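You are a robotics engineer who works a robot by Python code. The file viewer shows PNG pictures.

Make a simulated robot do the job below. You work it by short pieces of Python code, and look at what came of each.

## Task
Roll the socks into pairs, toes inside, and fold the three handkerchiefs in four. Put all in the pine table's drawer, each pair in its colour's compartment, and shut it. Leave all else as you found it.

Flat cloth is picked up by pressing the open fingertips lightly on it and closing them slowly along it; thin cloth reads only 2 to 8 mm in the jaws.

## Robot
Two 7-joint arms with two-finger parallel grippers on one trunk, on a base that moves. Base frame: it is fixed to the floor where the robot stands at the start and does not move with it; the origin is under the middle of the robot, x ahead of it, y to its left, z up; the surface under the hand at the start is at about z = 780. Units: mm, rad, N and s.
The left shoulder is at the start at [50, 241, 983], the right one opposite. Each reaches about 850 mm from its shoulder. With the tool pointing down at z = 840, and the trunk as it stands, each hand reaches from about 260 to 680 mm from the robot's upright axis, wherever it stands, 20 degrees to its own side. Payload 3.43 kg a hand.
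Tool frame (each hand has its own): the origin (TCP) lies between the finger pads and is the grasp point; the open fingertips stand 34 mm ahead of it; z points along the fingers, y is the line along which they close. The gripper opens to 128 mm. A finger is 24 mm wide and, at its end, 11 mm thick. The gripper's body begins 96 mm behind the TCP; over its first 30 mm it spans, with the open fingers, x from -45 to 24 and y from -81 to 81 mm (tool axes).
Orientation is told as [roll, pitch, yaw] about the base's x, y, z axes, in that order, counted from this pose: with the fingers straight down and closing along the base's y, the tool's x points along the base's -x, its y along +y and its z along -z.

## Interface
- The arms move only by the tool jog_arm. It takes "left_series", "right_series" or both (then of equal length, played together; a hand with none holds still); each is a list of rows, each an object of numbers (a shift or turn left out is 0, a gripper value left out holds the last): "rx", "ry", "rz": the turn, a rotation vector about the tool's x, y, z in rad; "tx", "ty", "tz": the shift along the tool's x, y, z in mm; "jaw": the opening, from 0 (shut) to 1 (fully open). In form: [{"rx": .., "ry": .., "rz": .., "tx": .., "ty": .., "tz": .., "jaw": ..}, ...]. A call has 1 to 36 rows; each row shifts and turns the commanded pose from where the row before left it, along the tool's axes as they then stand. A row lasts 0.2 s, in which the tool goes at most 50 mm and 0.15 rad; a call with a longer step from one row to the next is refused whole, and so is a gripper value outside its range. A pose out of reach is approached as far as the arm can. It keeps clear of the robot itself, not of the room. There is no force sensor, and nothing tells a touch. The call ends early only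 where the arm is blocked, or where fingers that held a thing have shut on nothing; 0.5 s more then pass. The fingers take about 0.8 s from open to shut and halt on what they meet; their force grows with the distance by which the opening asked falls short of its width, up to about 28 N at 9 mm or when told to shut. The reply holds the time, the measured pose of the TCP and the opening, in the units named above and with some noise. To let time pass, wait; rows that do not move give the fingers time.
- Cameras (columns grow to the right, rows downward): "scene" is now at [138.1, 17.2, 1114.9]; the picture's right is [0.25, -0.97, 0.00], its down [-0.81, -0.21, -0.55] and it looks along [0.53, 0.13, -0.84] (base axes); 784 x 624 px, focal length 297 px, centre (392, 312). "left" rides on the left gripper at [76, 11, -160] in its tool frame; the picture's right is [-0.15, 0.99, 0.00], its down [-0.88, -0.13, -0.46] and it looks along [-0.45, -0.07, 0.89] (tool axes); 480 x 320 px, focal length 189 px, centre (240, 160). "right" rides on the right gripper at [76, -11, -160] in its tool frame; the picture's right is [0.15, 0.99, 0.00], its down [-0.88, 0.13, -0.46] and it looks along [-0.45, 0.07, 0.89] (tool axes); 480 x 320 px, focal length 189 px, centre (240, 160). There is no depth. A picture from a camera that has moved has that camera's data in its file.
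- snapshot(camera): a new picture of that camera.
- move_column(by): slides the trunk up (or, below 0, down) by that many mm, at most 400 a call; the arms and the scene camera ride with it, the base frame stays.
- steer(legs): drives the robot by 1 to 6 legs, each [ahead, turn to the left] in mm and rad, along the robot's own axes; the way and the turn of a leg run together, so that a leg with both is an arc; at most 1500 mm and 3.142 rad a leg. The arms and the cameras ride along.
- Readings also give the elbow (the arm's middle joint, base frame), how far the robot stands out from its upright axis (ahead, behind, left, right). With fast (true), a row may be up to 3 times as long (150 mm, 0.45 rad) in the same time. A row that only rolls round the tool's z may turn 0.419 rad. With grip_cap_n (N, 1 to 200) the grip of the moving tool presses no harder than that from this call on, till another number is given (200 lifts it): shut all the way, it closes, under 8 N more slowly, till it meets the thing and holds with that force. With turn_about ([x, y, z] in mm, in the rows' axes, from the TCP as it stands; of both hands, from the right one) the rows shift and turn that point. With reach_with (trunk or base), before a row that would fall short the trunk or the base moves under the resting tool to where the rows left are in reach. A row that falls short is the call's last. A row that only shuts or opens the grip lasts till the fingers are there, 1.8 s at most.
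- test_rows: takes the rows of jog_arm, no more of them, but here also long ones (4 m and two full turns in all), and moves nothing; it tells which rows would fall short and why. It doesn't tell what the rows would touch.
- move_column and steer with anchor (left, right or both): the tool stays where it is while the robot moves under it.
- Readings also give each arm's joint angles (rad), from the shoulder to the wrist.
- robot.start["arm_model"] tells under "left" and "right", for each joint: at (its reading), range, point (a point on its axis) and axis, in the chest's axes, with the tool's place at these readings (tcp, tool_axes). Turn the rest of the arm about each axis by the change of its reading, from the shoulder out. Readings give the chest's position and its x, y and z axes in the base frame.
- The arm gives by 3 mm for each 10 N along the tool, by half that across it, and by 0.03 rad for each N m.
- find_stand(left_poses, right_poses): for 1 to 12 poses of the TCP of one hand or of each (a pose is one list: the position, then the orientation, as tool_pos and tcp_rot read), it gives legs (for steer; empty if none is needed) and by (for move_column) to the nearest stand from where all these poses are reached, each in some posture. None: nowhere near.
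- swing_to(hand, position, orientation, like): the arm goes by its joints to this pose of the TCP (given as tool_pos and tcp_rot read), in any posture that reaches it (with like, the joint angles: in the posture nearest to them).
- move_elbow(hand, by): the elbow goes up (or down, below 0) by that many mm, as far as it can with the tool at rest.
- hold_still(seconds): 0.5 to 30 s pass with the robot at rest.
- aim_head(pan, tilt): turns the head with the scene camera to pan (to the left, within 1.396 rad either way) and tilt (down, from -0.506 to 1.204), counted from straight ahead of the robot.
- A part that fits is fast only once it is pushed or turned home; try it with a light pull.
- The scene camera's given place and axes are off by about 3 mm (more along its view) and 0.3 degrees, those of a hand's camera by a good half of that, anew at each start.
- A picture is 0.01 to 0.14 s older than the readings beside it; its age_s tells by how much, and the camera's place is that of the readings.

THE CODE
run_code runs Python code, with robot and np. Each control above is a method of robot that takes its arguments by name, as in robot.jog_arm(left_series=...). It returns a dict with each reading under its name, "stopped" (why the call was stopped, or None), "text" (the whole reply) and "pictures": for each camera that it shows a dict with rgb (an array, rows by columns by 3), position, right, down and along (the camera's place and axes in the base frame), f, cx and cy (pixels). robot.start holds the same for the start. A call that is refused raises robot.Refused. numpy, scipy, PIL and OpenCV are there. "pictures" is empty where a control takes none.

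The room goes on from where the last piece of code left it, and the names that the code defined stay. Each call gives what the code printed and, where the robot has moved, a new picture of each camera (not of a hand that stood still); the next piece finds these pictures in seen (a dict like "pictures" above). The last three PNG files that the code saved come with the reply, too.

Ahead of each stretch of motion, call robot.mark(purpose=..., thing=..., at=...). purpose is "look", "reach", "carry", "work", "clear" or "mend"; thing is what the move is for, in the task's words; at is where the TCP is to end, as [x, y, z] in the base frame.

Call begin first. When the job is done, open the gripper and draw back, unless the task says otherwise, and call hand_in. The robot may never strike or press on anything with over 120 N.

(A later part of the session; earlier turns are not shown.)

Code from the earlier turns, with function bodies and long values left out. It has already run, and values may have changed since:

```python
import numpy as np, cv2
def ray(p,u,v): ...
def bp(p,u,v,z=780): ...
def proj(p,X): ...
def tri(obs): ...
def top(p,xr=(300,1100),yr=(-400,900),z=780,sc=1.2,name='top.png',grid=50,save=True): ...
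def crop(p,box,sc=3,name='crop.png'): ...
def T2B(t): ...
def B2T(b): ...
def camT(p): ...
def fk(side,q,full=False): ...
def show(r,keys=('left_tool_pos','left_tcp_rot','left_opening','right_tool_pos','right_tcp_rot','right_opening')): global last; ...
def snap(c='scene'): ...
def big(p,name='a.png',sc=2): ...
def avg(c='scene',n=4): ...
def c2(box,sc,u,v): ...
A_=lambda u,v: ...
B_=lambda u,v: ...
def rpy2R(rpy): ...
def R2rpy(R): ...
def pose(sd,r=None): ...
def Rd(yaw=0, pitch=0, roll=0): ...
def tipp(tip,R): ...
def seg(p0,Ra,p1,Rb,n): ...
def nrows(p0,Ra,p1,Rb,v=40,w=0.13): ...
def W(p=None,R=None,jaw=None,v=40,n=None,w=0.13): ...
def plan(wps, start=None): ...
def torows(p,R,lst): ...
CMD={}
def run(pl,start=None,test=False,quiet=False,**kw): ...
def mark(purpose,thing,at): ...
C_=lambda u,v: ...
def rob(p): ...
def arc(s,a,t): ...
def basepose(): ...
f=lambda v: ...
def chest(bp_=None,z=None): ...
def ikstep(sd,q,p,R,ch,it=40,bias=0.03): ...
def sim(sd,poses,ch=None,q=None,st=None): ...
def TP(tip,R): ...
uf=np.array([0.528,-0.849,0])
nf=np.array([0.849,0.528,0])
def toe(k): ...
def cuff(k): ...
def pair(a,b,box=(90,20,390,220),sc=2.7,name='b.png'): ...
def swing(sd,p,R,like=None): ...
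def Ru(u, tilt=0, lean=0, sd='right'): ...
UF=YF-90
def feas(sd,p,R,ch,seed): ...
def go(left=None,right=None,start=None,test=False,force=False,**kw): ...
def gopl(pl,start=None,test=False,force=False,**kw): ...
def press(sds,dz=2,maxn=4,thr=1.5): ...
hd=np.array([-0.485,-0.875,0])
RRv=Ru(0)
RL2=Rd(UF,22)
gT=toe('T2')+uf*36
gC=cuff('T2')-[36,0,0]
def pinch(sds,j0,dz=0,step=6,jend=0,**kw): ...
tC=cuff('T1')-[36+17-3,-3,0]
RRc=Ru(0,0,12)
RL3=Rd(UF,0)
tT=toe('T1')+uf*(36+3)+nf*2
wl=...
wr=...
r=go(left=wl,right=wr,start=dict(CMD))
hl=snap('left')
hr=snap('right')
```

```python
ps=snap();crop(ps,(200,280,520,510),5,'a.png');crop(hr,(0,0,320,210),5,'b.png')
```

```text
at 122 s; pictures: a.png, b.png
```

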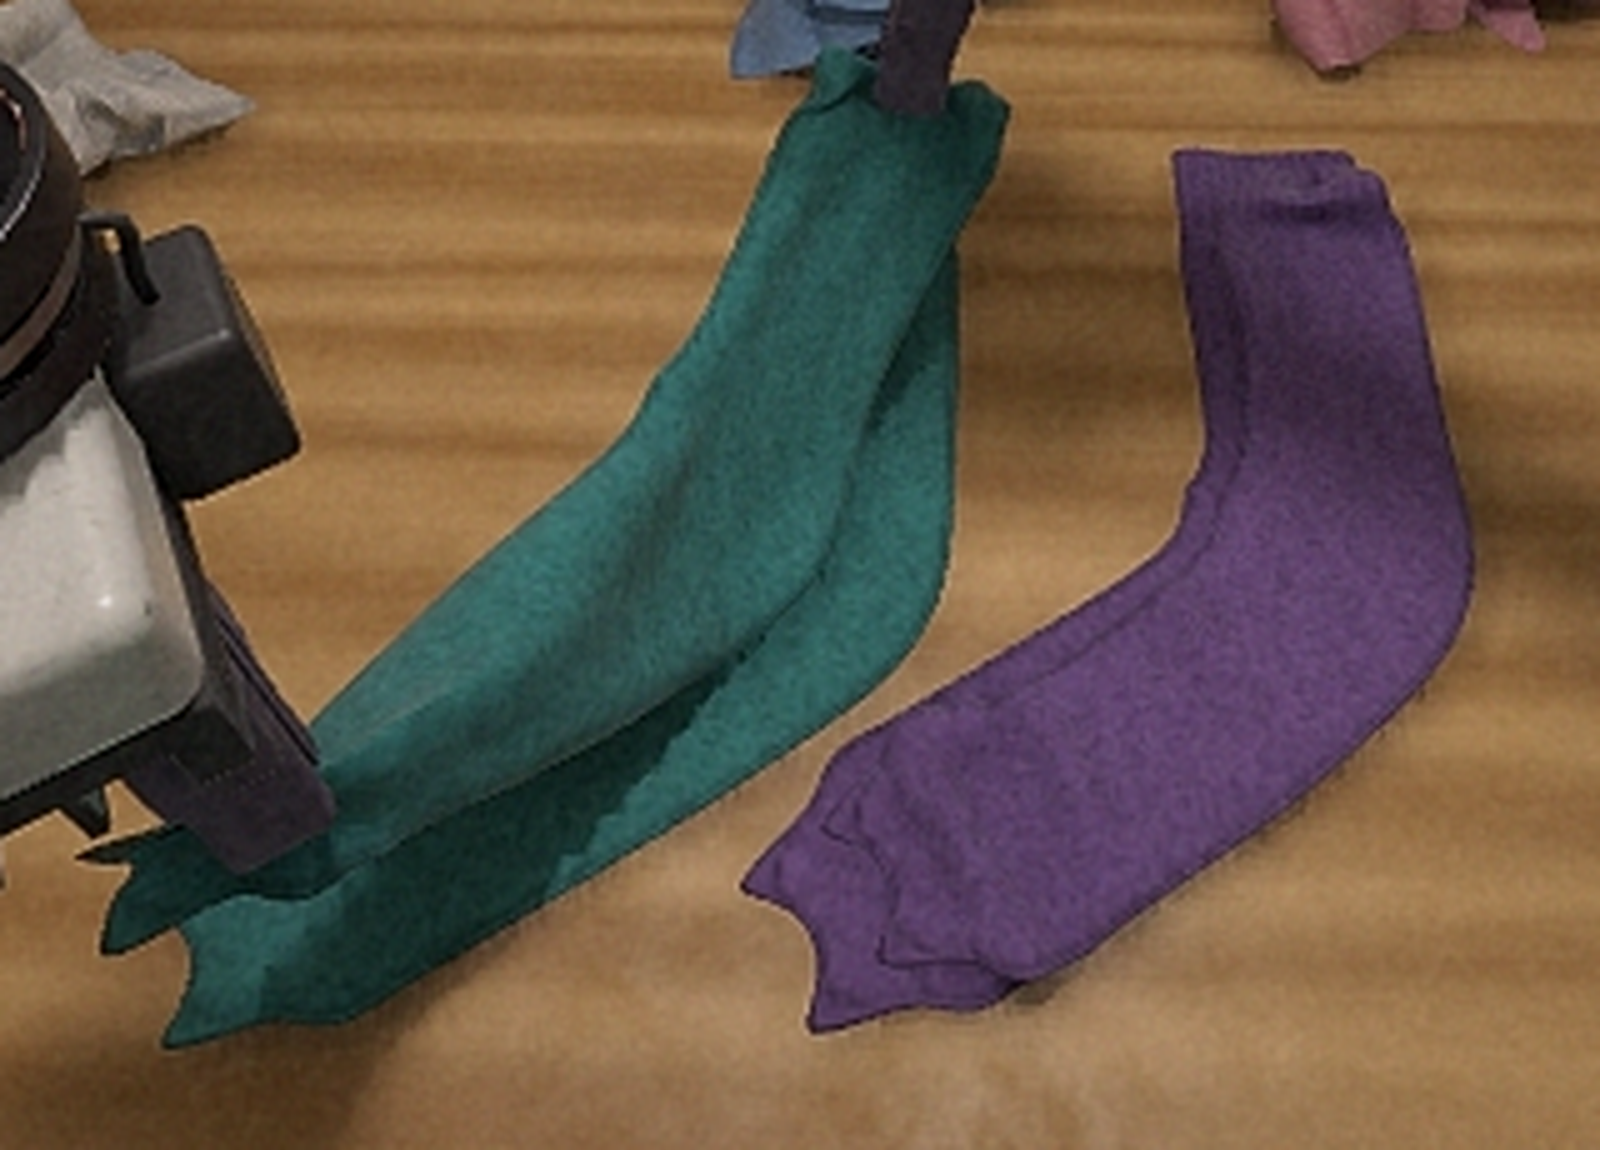

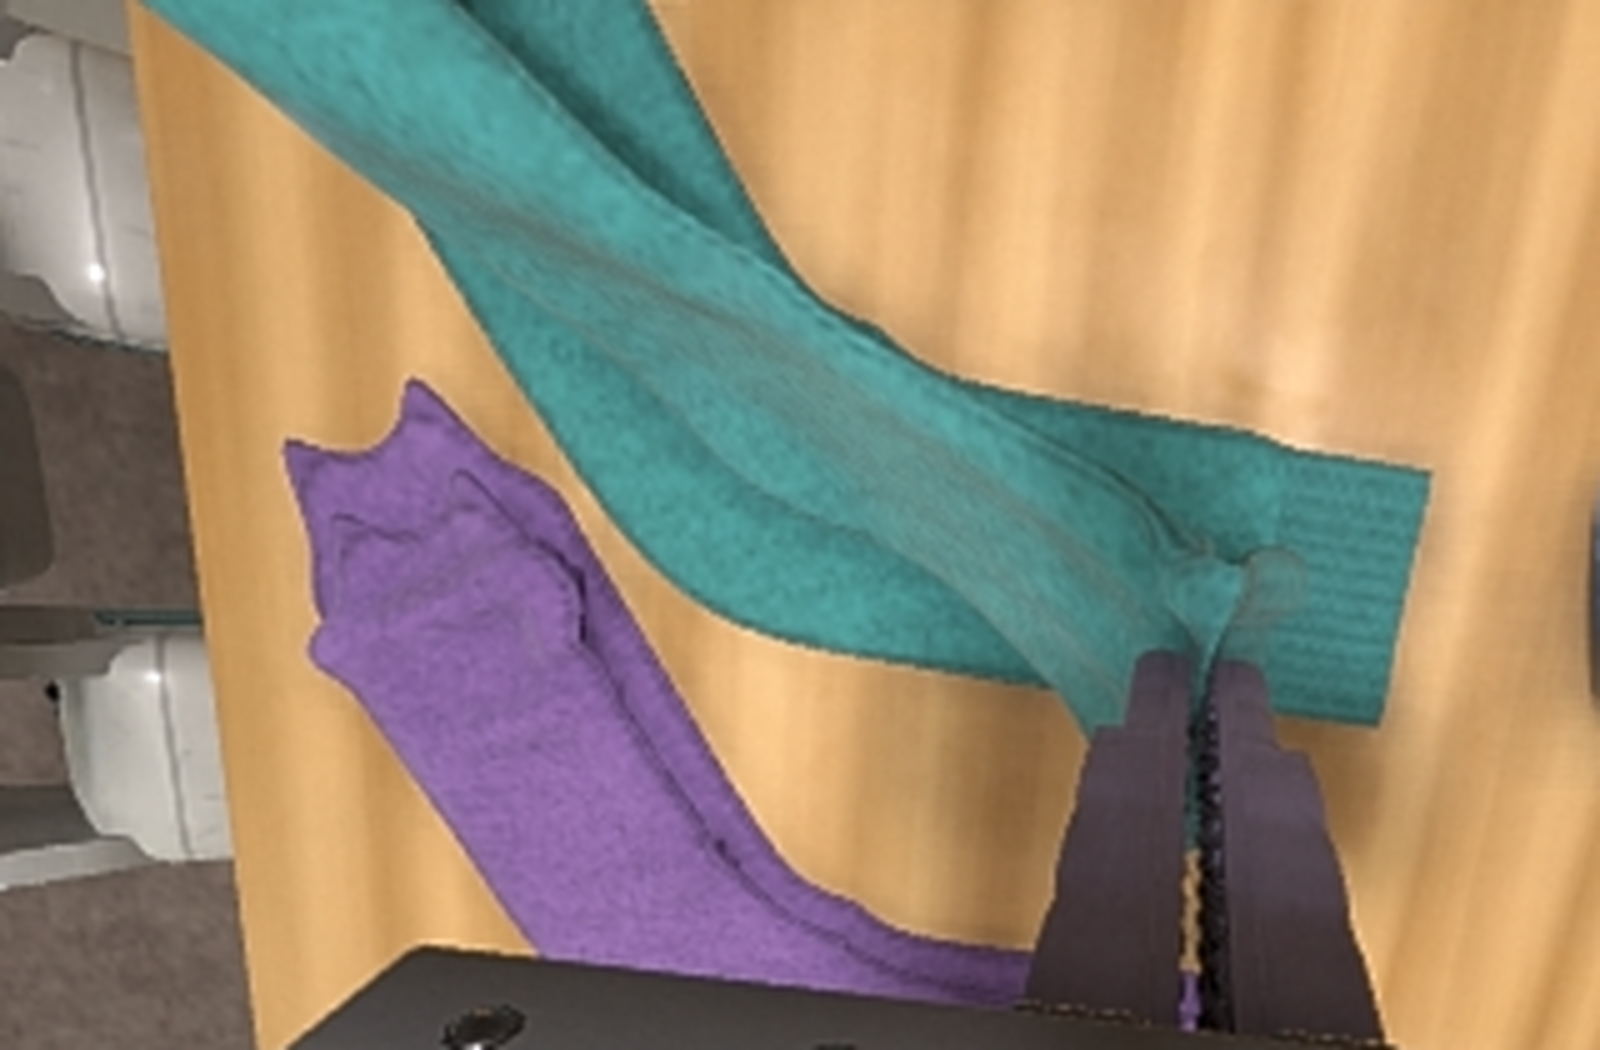

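```python
tT=toe('T1')+uf*36+nf*2;tC=cuff('T1')-[36+17-2,-5,0]
pts=((50,905,20),(72,895,20),(62,865,20),(32,822,20),(0,790,15))
wl=[W(tipp(tT+hd*o+[0,0,z+2],RL3),RL3,v=v) for o,z,v in pts]
wr=[W(tipp(tC+hd*o+[0,0,z],RRc),RRc,v=v) for o,z,v in pts]
r=go(left=wl,right=wr)
hr=snap('right');ps=snap();crop(ps,(200,280,520,510),5,'a.png');crop(hr,(0,0,320,210),5,'b.png')
```

```text
13 rows: every row is in reach
left err [0.7 1.  0.6] 0.004
right err [0.4 0.5 0.4] 0.003
t 125.3 stopped: None
  left T [ 73.4 624.5 826.6] rot [0.0, -0.002, -1.267] open 4.1 q [ 1.7   0.96 -1.91  2.38  1.46 -1.36  0.42] elb [  12.  912. 1128.]
  right T [327.4 469.5 823.7] rot [0.002, 0.208, -1.826] open 3.9 q [ 1.37  0.01 -1.38  0.92 -1.71  1.44 -0.7 ] elb [ 121.  202. 1052.]
  base T [-237.3  428.6] hd -0.002 chest [-233.1  428.7 1108.6]
at 125 s; pictures: scene, right, left, a.png, b.png
```

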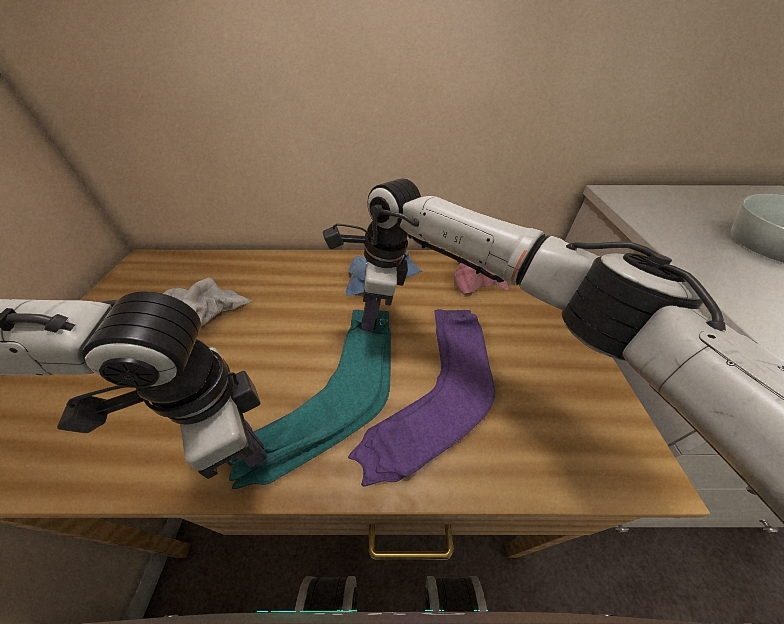

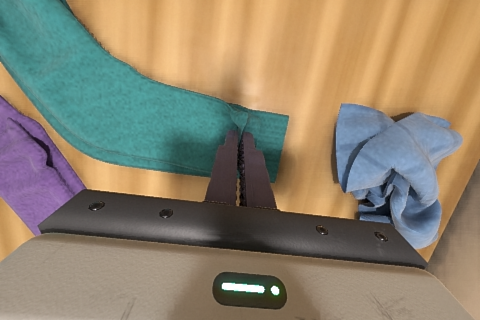

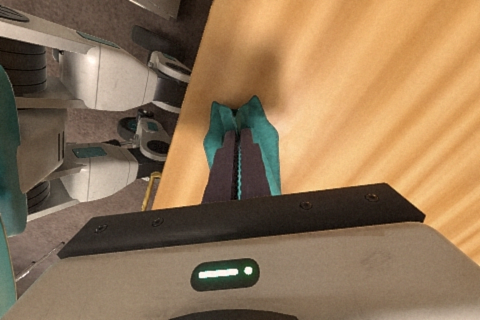

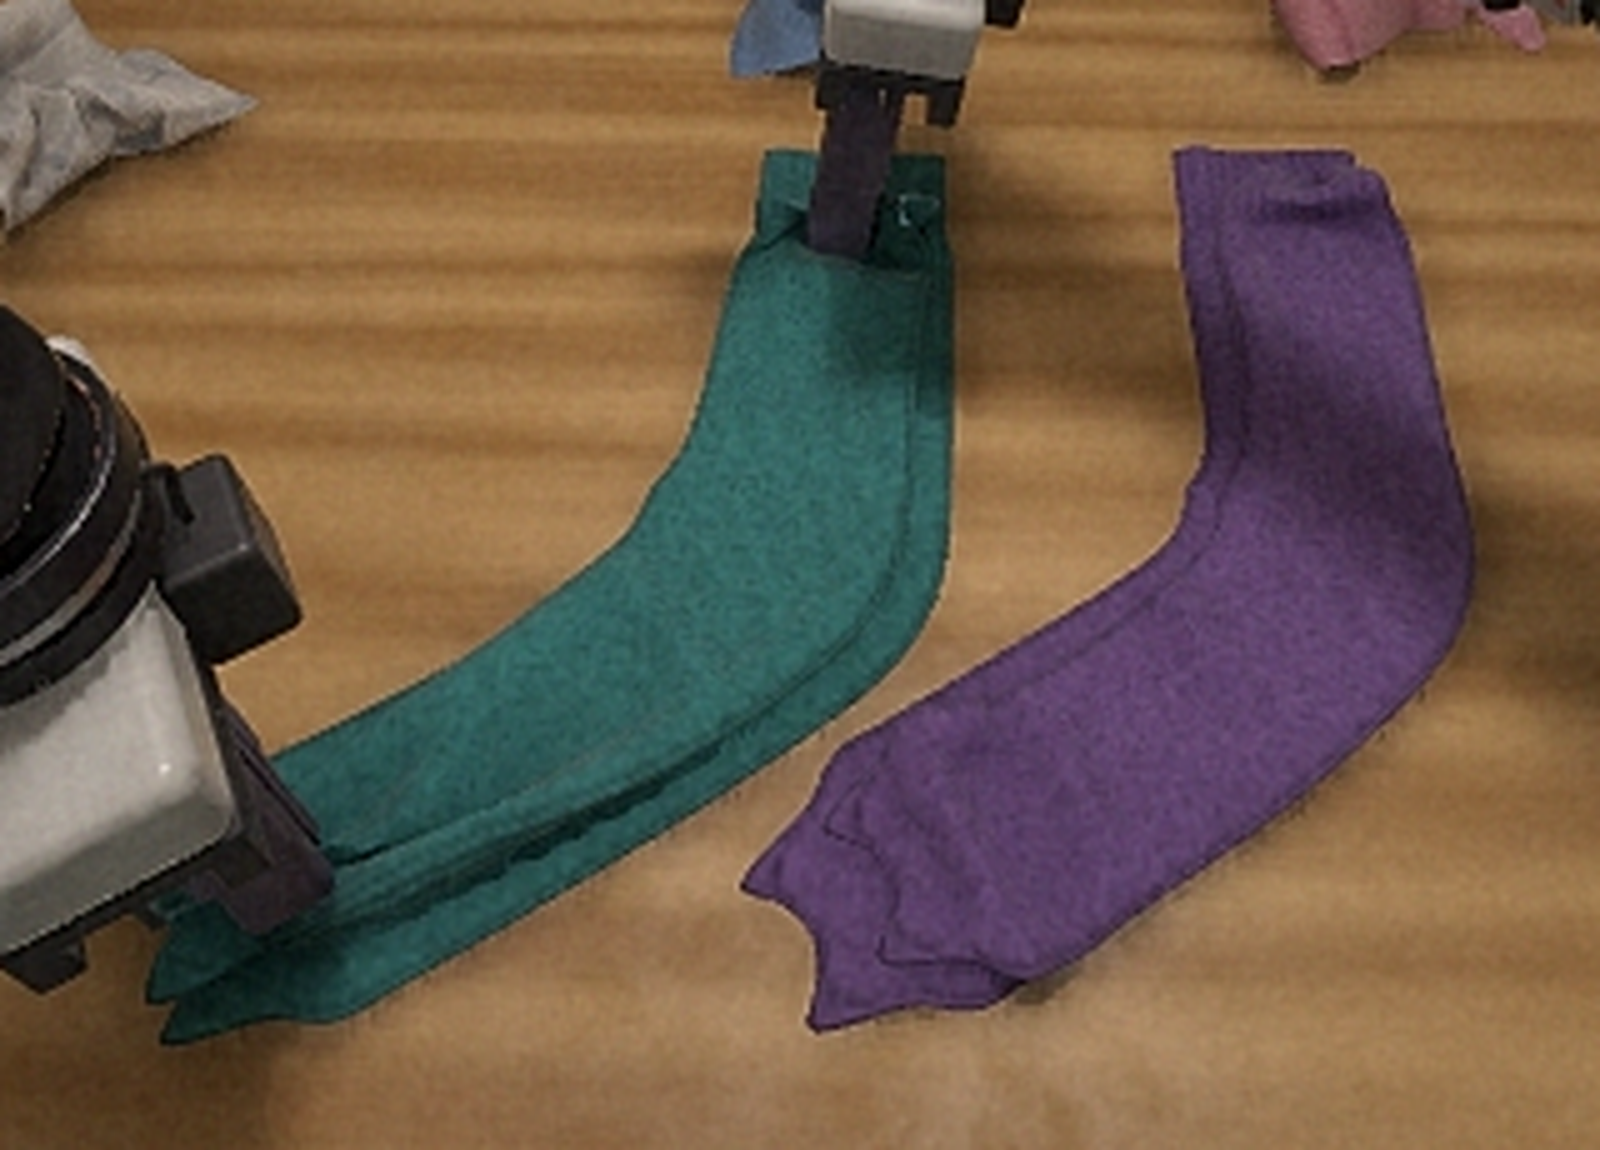

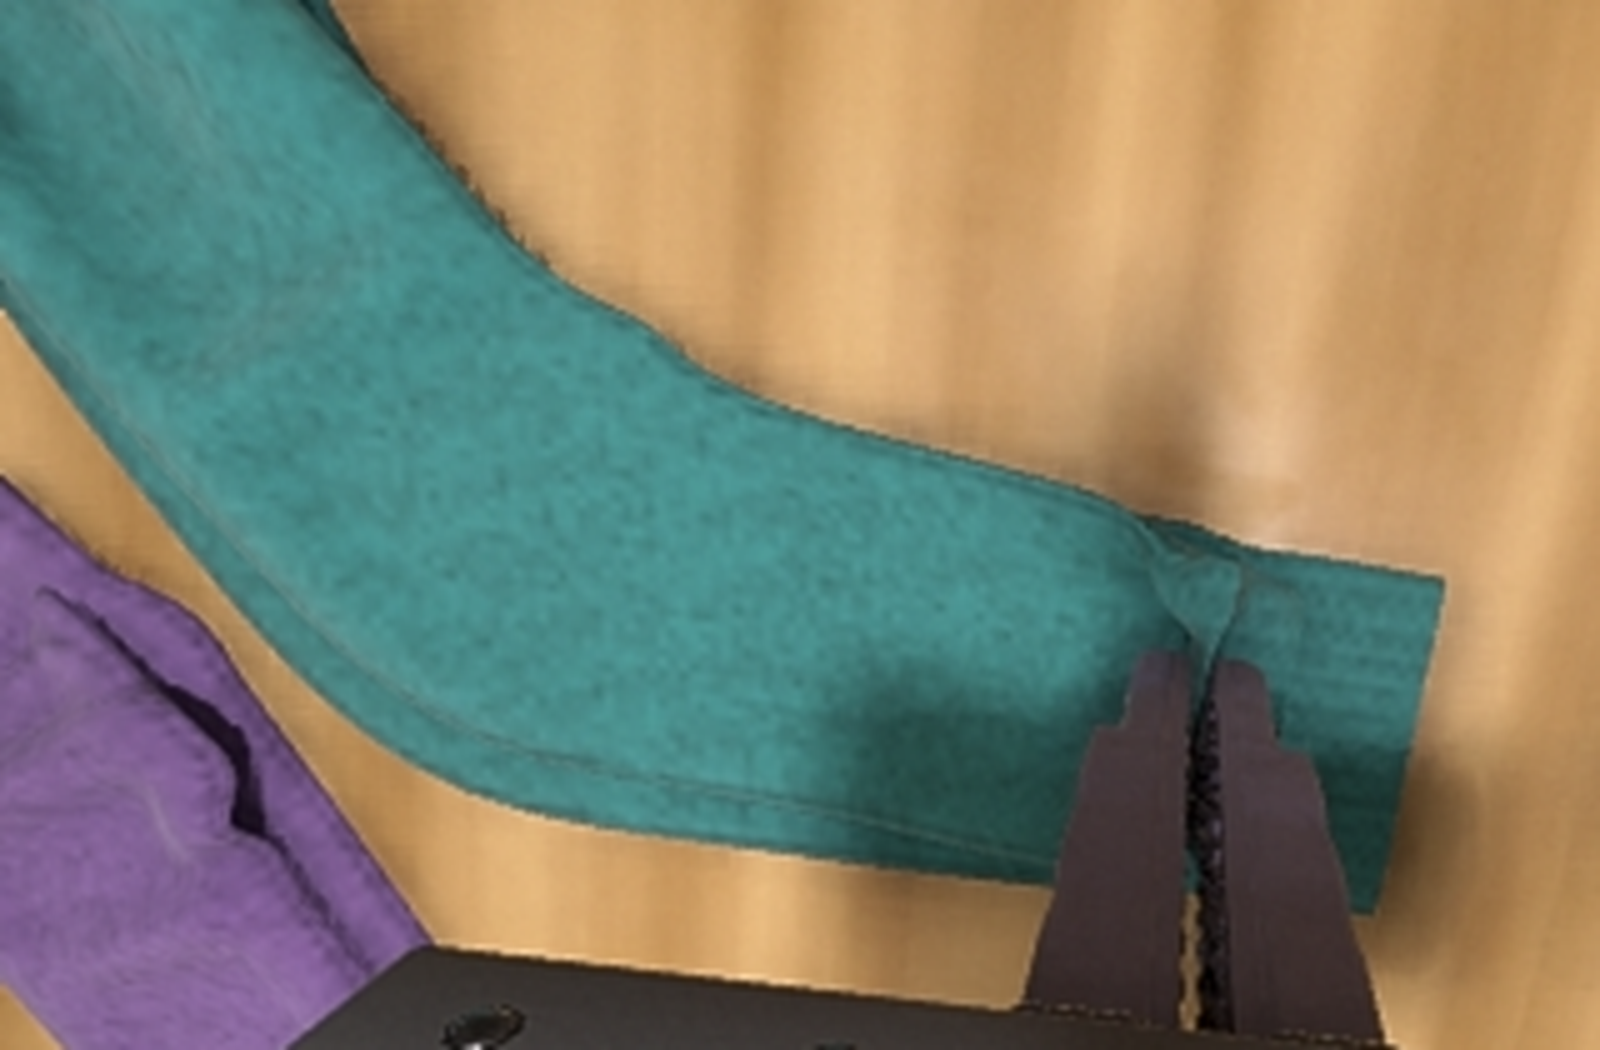

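```python
mark('clear','teal sock',tT+[0,0,860])
a=tT;b=tC
RS=Rd(UF,45)
wl=[W(tipp(a+[0,0,791],RL3),jaw=40),W(tipp(a+[0,0,793],RL3),jaw=60,n=3),W(tipp(a-uf*5+[0,0,830],Rd(UF,15)),Rd(UF,15),jaw=84,n=2),W(tipp(a-uf*15+[0,0,835],RS),RS,jaw=84)]
wr=[W(tipp(b+[2,0,790],RRc),jaw=32),W(tipp(b+[14,0,791],RRc),jaw=40,n=3),W(tipp(b+[10,-15,840],RRc),n=2),W(tipp([280,290,880],RRv),RRv,v=45)]
r=go(left=wl,right=wr,start=dict(CMD))
hl=avg('left');ps=avg();top(ps,xr=(0,420),yr=(200,720),z=786,sc=3,name='a.png');big(hl,'b.png',3)
```

```text
12 rows: left hand would fall short: row 7, 8, 9, 10, 11, 12 (row 7: joint 4 at its end (1 is at the shoulder); short by 9.0 mm and 0.07 rad; the last pose is in reach with the trunk moved by 50.0 mm; with reach_with the robot looks for a place from which the rows are in reach)
Traceback (most recent call last):
  File "code42", line 7, in <module>
    r=go(left=wl,right=wr,start=dict(CMD))
  File "code30", line 5, in go
    return gopl(plan(w,start),start,test,force,**kw)
  File "code30", line 9, in gopl
    if 'short' in r['text'] and not force: raise RuntimeError('not in reach')
                                           ^^^^^^^^^^^^^^^^^^^^^^^^^^^^^^^^^^
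RuntimeError: not in reach
at 125 s; pictures: scene
```

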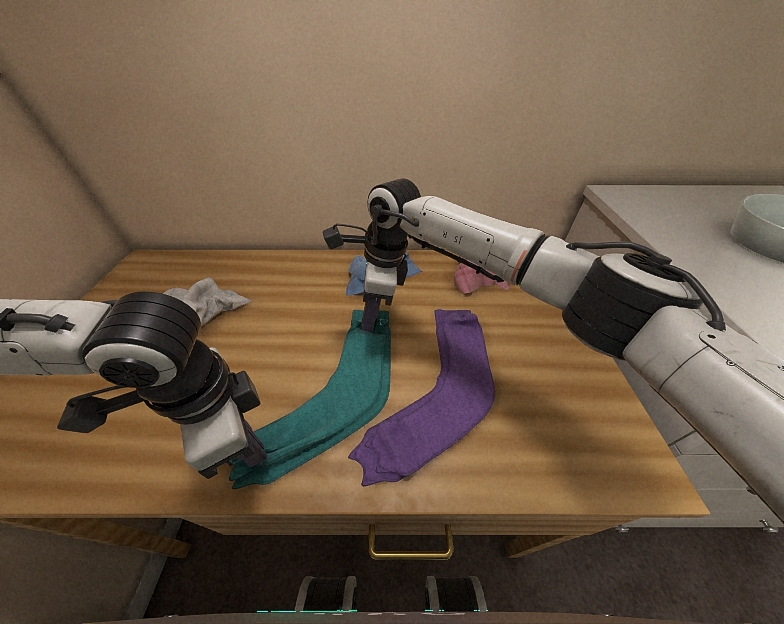

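```python
wl=[W(tipp(a+[0,0,791],RL3),jaw=40),W(tipp(a+[0,0,793],RL3),jaw=60,n=3),W(tipp(a+[0,0,803],RL3),jaw=64,n=1)]
wr=[W(tipp(b+[2,0,790],RRc),jaw=32),W(tipp(b+[14,0,791],RRc),jaw=40,n=3),W(tipp(b+[14,0,803],RRc),n=1)]
r=go(left=wl,right=wr,start=dict(CMD))
def ft(k,s,z): return toe(k)+uf*s+[0,0,z]
for zc in (1160,1210):
    ch=chest(z=zc);print(zc)
    sim('left',[TP(ft('T1',30,790),Rd(UF,45)),TP(ft('T1',60,830),Rd(UF,0)),TP(ft('T1',100,800),Rd(UF,-45)),TP(ft('T1',65,795),Ru(UF,20,0,'left')),TP(ft('T1',180,800),Ru(UF,-35,0,'left')),TP([250,471,810],Ru(0,-20,0,'left')),TP([330,471,810],Ru(0,-10,0,'left'))],ch=ch,st=(pose('left')[0]+[0,0,zc-1109],pose('left')[1]))
    sim('right',[TP(ft('P2',30,790),Rd(UF,30)),TP(ft('P2',100,800),Rd(UF,-65)),TP(ft('P2',65,795),Ru(UF,20)),TP(ft('P2',180,800),Ru(UF,-40)),TP([165,281,800],Ru(-20,20)),TP([330,281,810],Ru(0,-10))],ch=ch,st=(pose('right')[0]+[0,0,zc-1109],pose('right')[1]))
```

```text
5 rows: every row is in reach
left err [ 0.7 -0.   0.3] 0.005
right err [ 0.8 -0.2  0.3] 0.003
t 126.8 stopped: None
  left T [ 73.4 623.5 837.3] rot [0.002, -0.002, -1.267] open 63.9 q [ 1.72  0.96 -1.88  2.39  1.49 -1.38  0.42] elb [  11.  912. 1132.]
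  right T [341.8 468.7 836.6] rot [0.003, 0.208, -1.826] open 40.0 q [ 1.41 -0.03 -1.37  0.82 -1.69  1.45 -0.76] elb [ 122.  214. 1062.]
  base T [-237.3  428.6] hd -0.002 chest [-232.9  428.7 1108.5]
1160
   [ 55. 648. 814.] q [ 1.24  1.64 -2.09  2.39  1.11 -0.23 -0.27] bad 7.9 elb [-190.  980. 1152.]
   [ 84. 602. 864.] q [ 1.58  0.87 -1.82  2.32  1.41 -1.39  0.45] bad 0.1 elb [  33.  893. 1156.]
   [117. 548. 824.] q [ 1.48  0.04 -2.01  1.36  1.81 -1.86  0.31] bad 0.0 elb [ 126.  664. 1123.]
   [ 80. 608. 827.] q [ 1.39  1.19 -1.88  2.44  1.03 -0.99  1.92] bad 0.0 elb [ -54.  951. 1130.]
   [157. 484. 828.] q [ 1.46 -0.06 -1.9   1.18  1.74 -1.82  1.81] bad 0.0 elb [ 123.  632. 1121.]
   [262. 471. 842.] q [ 1.47  0.07 -1.75  0.87  1.87 -1.61  2.36] bad 0.0 elb [ 126.  670. 1125.]
   [336. 471. 843.] q [ 1.47 -0.08 -1.76  0.52  1.77 -1.54  2.17] bad 0.0 elb [ 123.  623. 1126.]
   [ 59. 452. 819.] q [ 1.41 -0.26 -1.91  1.72 -1.82  1.82 -0.1 ] bad 0.0 elb [ 107.  285. 1107.]
   [121. 352. 814.] q [ 0.91  0.73 -1.38  1.44 -0.83  1.29 -1.79] bad 0.0 elb [  12.   -6. 1014.]
   [ 80. 418. 827.] q [ 1.32  0.03 -1.74  1.9  -1.95  1.83  1.34] bad 0.0 elb [ 116.  198. 1079.]
   [159. 292. 826.] q [ 1.06  0.83 -1.34  1.62 -1.21  1.33  0.07] bad 0.0 elb [  13.  -29. 1055.]
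   [154. 285. 832.] q [ 1.34  0.65 -1.73  2.21 -2.22  1.58  0.4 ] bad 0.0 elb [  68.   15. 1098.]
   [336. 281. 843.] q [ 1.44  0.24 -1.6   0.83 -1.53  1.58 -0.98] bad 0.0 elb [ 119.  132. 1118.]
1210
   [ 55. 648. 814.] q [ 1.04  1.5  -2.05  2.25  0.42 -0.1   0.38] bad 0.0 elb [-153.  978. 1182.]
   [ 84. 602. 864.] q [ 1.5   0.83 -1.92  2.26  1.27 -1.29  0.47] bad 0.0 elb [  39.  886. 1188.]
   [117. 548. 824.] q [ 1.37  0.01 -2.04  1.25  1.73 -1.82  0.27] bad 0.0 elb [ 119.  653. 1138.]
   [ 80. 608. 827.] q [ 1.2   1.15 -1.86  2.35  0.87 -0.92  1.93] bad 0.0 elb [ -49.  944. 1153.]
   [157. 484. 828.] q [ 1.32 -0.08 -1.87  1.08  1.6  -1.81  1.77] bad 0.0 elb [ 114.  625. 1129.]
   [262. 471. 842.] q [ 1.34  0.03 -1.67  0.77  1.72 -1.59  2.31] bad 0.0 elb [ 119.  659. 1137.]
   [336. 471. 843.] q [ 1.35 -0.18 -1.67  0.31  1.65 -1.5   2.06] bad 0.0 elb [ 111.  595. 1143.]
   [ 59. 452. 819.] q [ 1.29 -0.27 -1.99  1.63 -1.94  1.78 -0.12] bad 0.0 elb [  98.  287. 1122.]
   [121. 352. 814.] q [ 0.87  0.66 -1.44  1.29 -0.82  1.28 -1.92] bad 0.0 elb [  15.   13. 1047.]
   [ 80. 418. 827.] q [ 1.16  0.04 -1.76  1.82 -2.12  1.82  1.28] bad 0.1 elb [ 100.  194. 1083.]
   [159. 292. 826.] q [ 0.97  0.79 -1.35  1.52 -1.26  1.28 -0.01] bad 0.0 elb [  11.  -18. 1082.]
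   [154. 285. 832.] q [ 1.22  0.63 -1.77  2.13 -2.36  1.52  0.39] bad 0.0 elb [  60.   19. 1116.]
   [336. 281. 843.] q [ 1.35  0.2  -1.61  0.74 -1.57  1.5  -1.03] bad 0.1 elb [ 117.  145. 1142.]
at 127 s; pictures: scene, right, left
```

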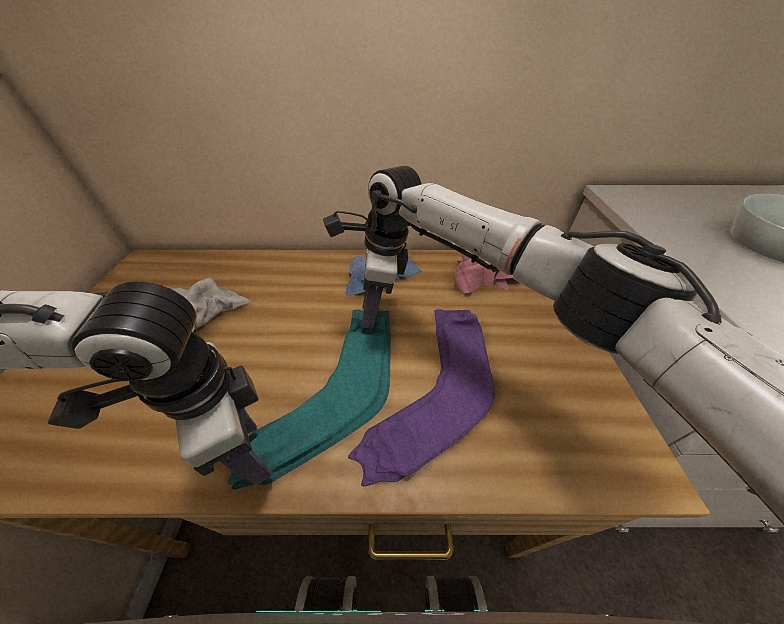

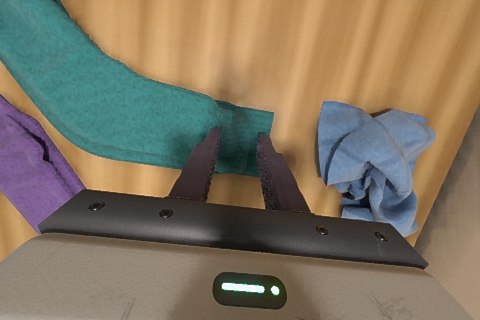

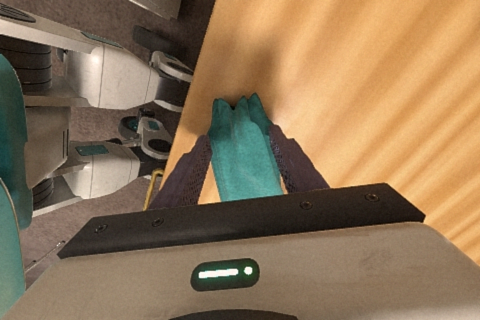

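```python
mark('reach','teal socks, toes',ft('T1',25,815))
r=robot.move_column(by=80);show(r)
RS=Rd(UF,38)
g=ft('T1',30,0)+nf*4
wl=[W(tipp(g+[0,0,830],RS),RS,jaw=84),W(tipp(g+[0,0,805],RS),RS,v=15)]
wr=[W(tipp([280,290,890],RRv),RRv,v=45),W()]
r=go(left=wl,right=wr)
hl=avg('left');ps=avg();top(ps,xr=(0,420),yr=(200,720),z=786,sc=3,name='a.png');big(hl,'b.png',3)
```

```text
t 128.4 stopped: None
  left T [ 73.2 623.3 916.9] rot [0.0, 0.0, -1.267] open 63.9 q [ 1.74  0.96 -1.9   2.39  1.5  -1.37  0.42] elb [  12.  911. 1214.]
  right T [341.7 468.9 915.7] rot [0.003, 0.208, -1.826] open 40.0 q [ 1.41 -0.03 -1.37  0.82 -1.69  1.45 -0.76] elb [ 122.  214. 1141.]
  base T [-237.3  428.6] hd -0.002 chest [-232.9  428.7 1187.6]
8 rows: left hand would fall short: row 4 (row 4: joint 4 at its end (1 is at the shoulder); short by 11.0 mm and 0.105 rad; another posture of the arm reaches the last pose; with reach_with the robot looks for a place from which the rows are in reach)
Traceback (most recent call last):
  File "code44", line 8, in <module>
    r=go(left=wl,right=wr)
  File "code30", line 5, in go
    return gopl(plan(w,start),start,test,force,**kw)
  File "code30", line 9, in gopl
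    if 'short' in r['text'] and not force: raise RuntimeError('not in reach')
                                           ^^^^^^^^^^^^^^^^^^^^^^^^^^^^^^^^^^
RuntimeError: not in reach
at 128 s; pictures: scene, right, left
```

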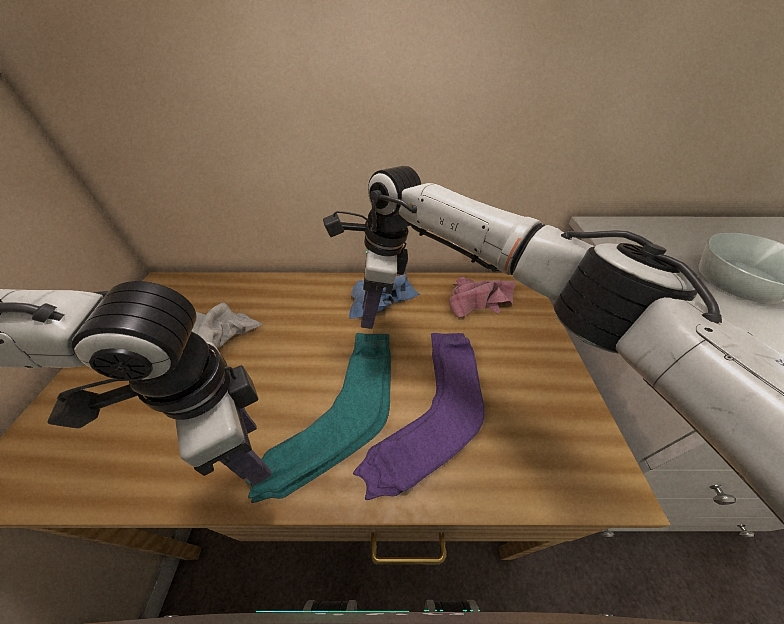

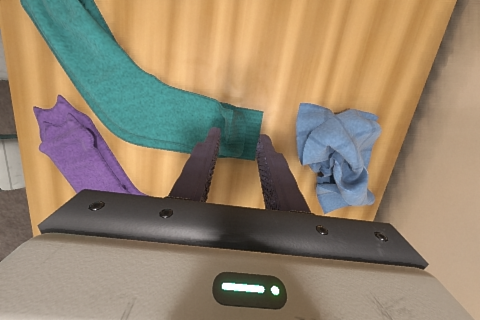

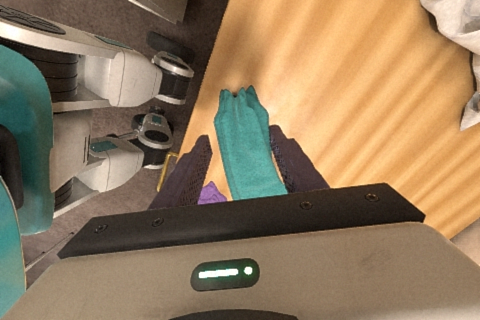

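```python
top(snap(),xr=(0,420),yr=(200,720),z=786,sc=3,name='a.png')
RS=Rd(UF,38)
g=ft('T1',30,0)+nf*4
wl=[W(tipp(g+[0,0,815],Rd(UF,12)),Rd(UF,12),jaw=84),W(tipp(g+[0,0,798],RS),RS,v=15)]
wr=[W(tipp([310,380,890],RRv),RRv,v=45),W(tipp([280,250,890],RRv),RRv,v=45)]
fl=[W(tipp(g+uf*s+[0,0,z],Rd(UF,p)),Rd(UF,p),w=0.145) for s,z,p in((0,788,38),(15,815,18),(45,828,-12),(75,815,-35),(85,802,-45))]
go(left=wl+fl,right=wr+[W()]*5,test=True)
r=go(left=wl,right=wr)
hl=avg('left');big(hl,'b.png',3)
```

```text
20 rows: every row is in reach
7 rows: every row is in reach
left err [0.1 1.  0.4] 0.006
right err [-0.4  0.2  0. ] 0.006
t 130.2 stopped: None
  left T [ 60.3 648.4 825.2] rot [0.002, -0.667, -1.276] open 84.0 q [ 1.32  1.56 -2.14  2.38  0.9  -0.38 -0.  ] elb [-163.  979. 1172.]
  right T [279.6 250.2 924. ] rot [0.002, 0.005, -1.824] open 40.0 q [ 1.41  0.61 -1.43  1.53 -1.7   1.61 -0.67] elb [  79.   25. 1149.]
  base T [-237.3  428.6] hd -0.002 chest [-233.   428.8 1187.5]
at 130 s; pictures: scene, right, left, a.png, b.png
```

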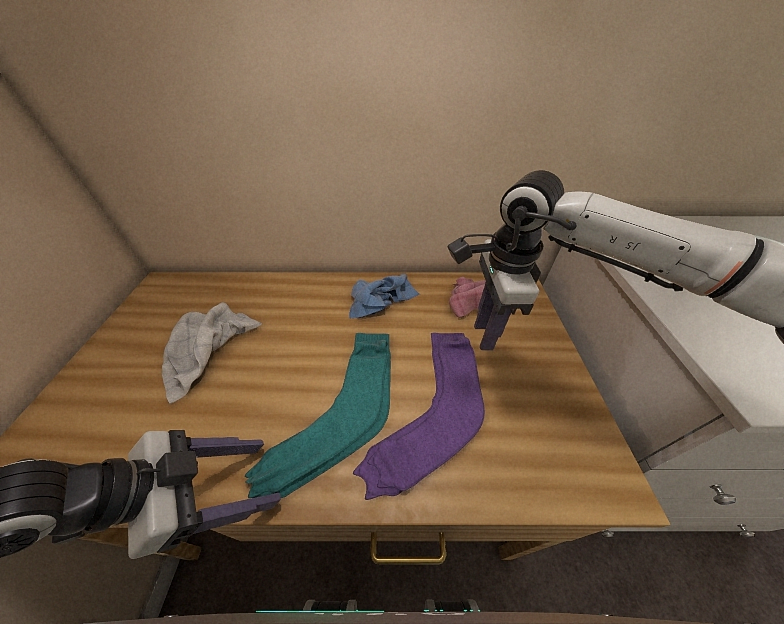

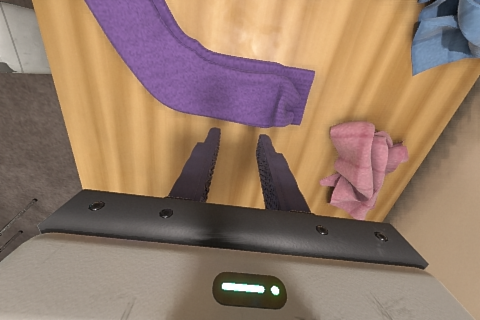

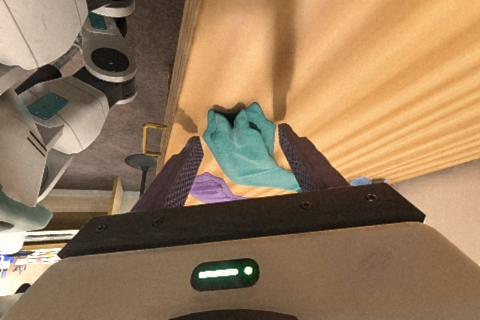

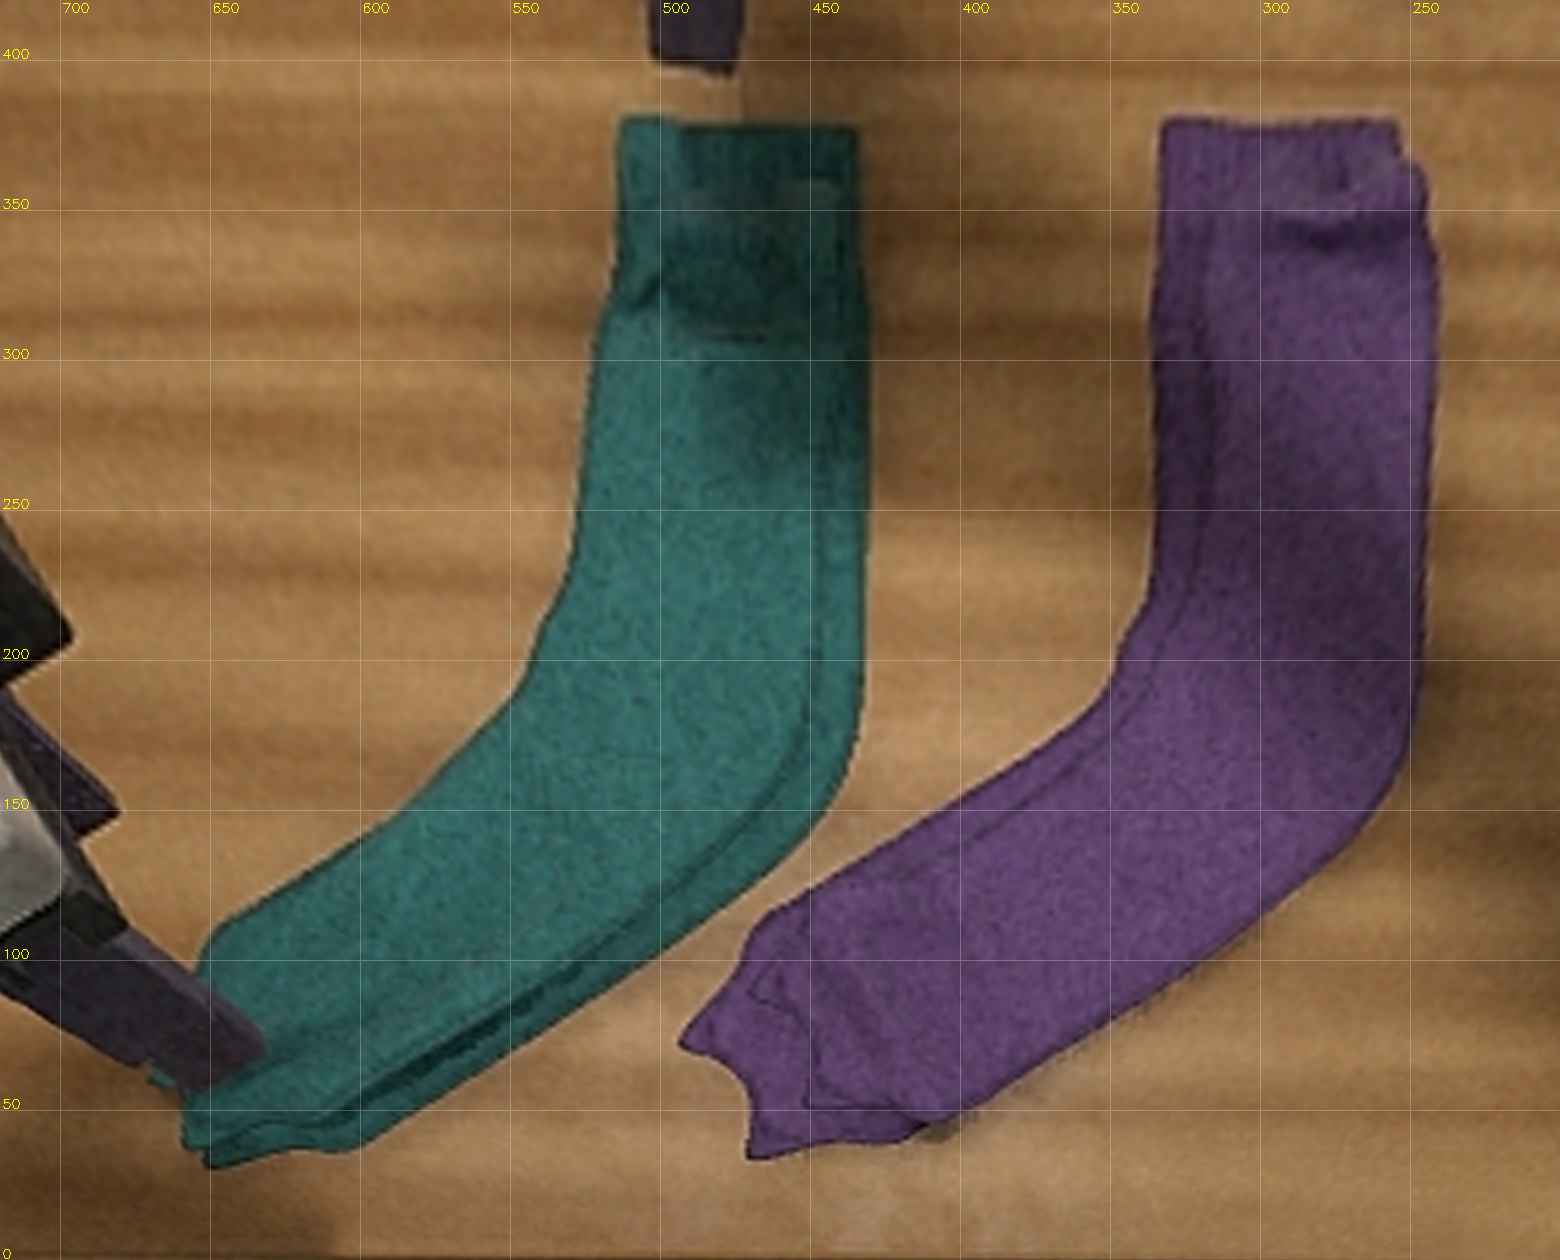

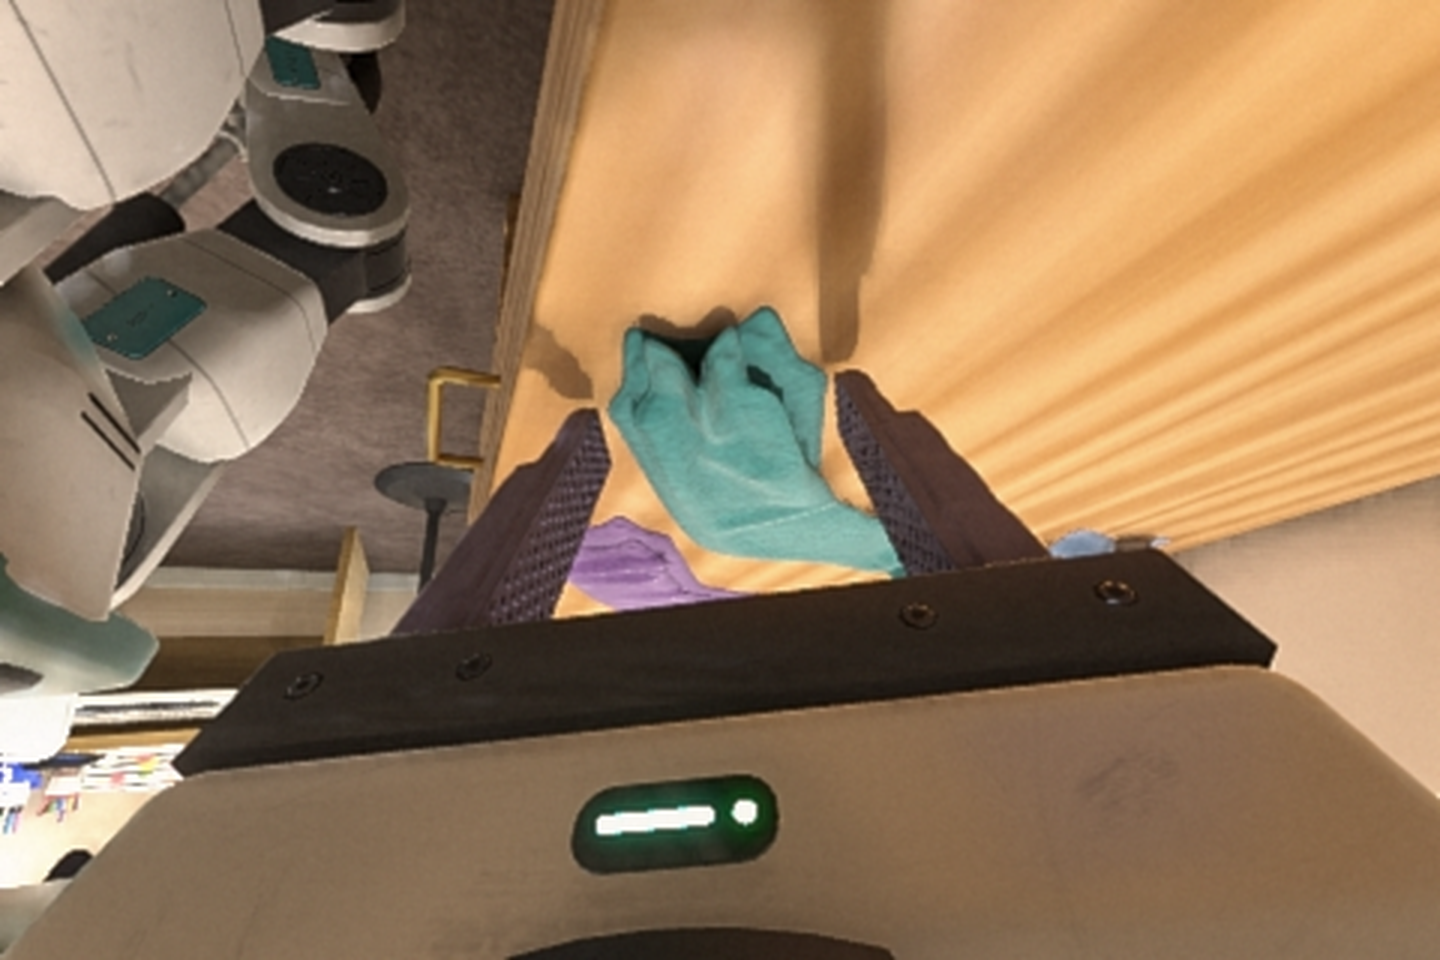

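```python
g=ft('T1',28,0)+nf*2
r=go(left=[W(tipp(g+[0,0,788],RS),RS,v=6)],start=dict(CMD))
def shut(sds,js=(0,),**kw):
    pl={sd:[(CMD[sd][0],CMD[sd][1],j) for j in js] for sd in sds}
    return run(pl,start=dict(CMD),**kw)
r=shut(['left'],(45,0),grip_cap_n=18)
hl=avg('left');big(hl,'b.png',3);ps=snap();crop(ps,(170,380,410,540),6,'a.png')
```

```text
2 rows: every row is in reach
left err [0.1 1.3 0.7] 0.003
t 131.1 stopped: None
  left T [ 57.5 649.4 815.5] rot [0.002, -0.665, -1.274] open 84.0 q [ 1.29  1.54 -2.15  2.37  0.84 -0.35  0.05] elb [-159.  979. 1170.]
  right T [279.7 250.  924.6] rot [0.0, 0.002, -1.826] open 40.0 q [ 1.42  0.61 -1.43  1.52 -1.7   1.62 -0.67] elb [  78.   26. 1149.]
  base T [-237.3  428.6] hd -0.002 chest [-233.   428.6 1187.5]
left err [0.1 0.7 0.7] 0.003
t 134.6 stopped: None
  left T [ 57.6 648.8 815.5] rot [0.002, -0.665, -1.274] open 7.0 q [ 1.29  1.54 -2.15  2.37  0.83 -0.35  0.06] elb [-159.  979. 1170.]
  right T [279.7 250.  924.6] rot [0.0, 0.002, -1.826] open 40.0 q [ 1.42  0.61 -1.43  1.52 -1.7   1.62 -0.67] elb [  78.   26. 1149.]
  base T [-237.3  428.6] hd -0.002 chest [-233.   428.6 1187.5]
at 135 s; pictures: scene, left, b.png, a.png
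```

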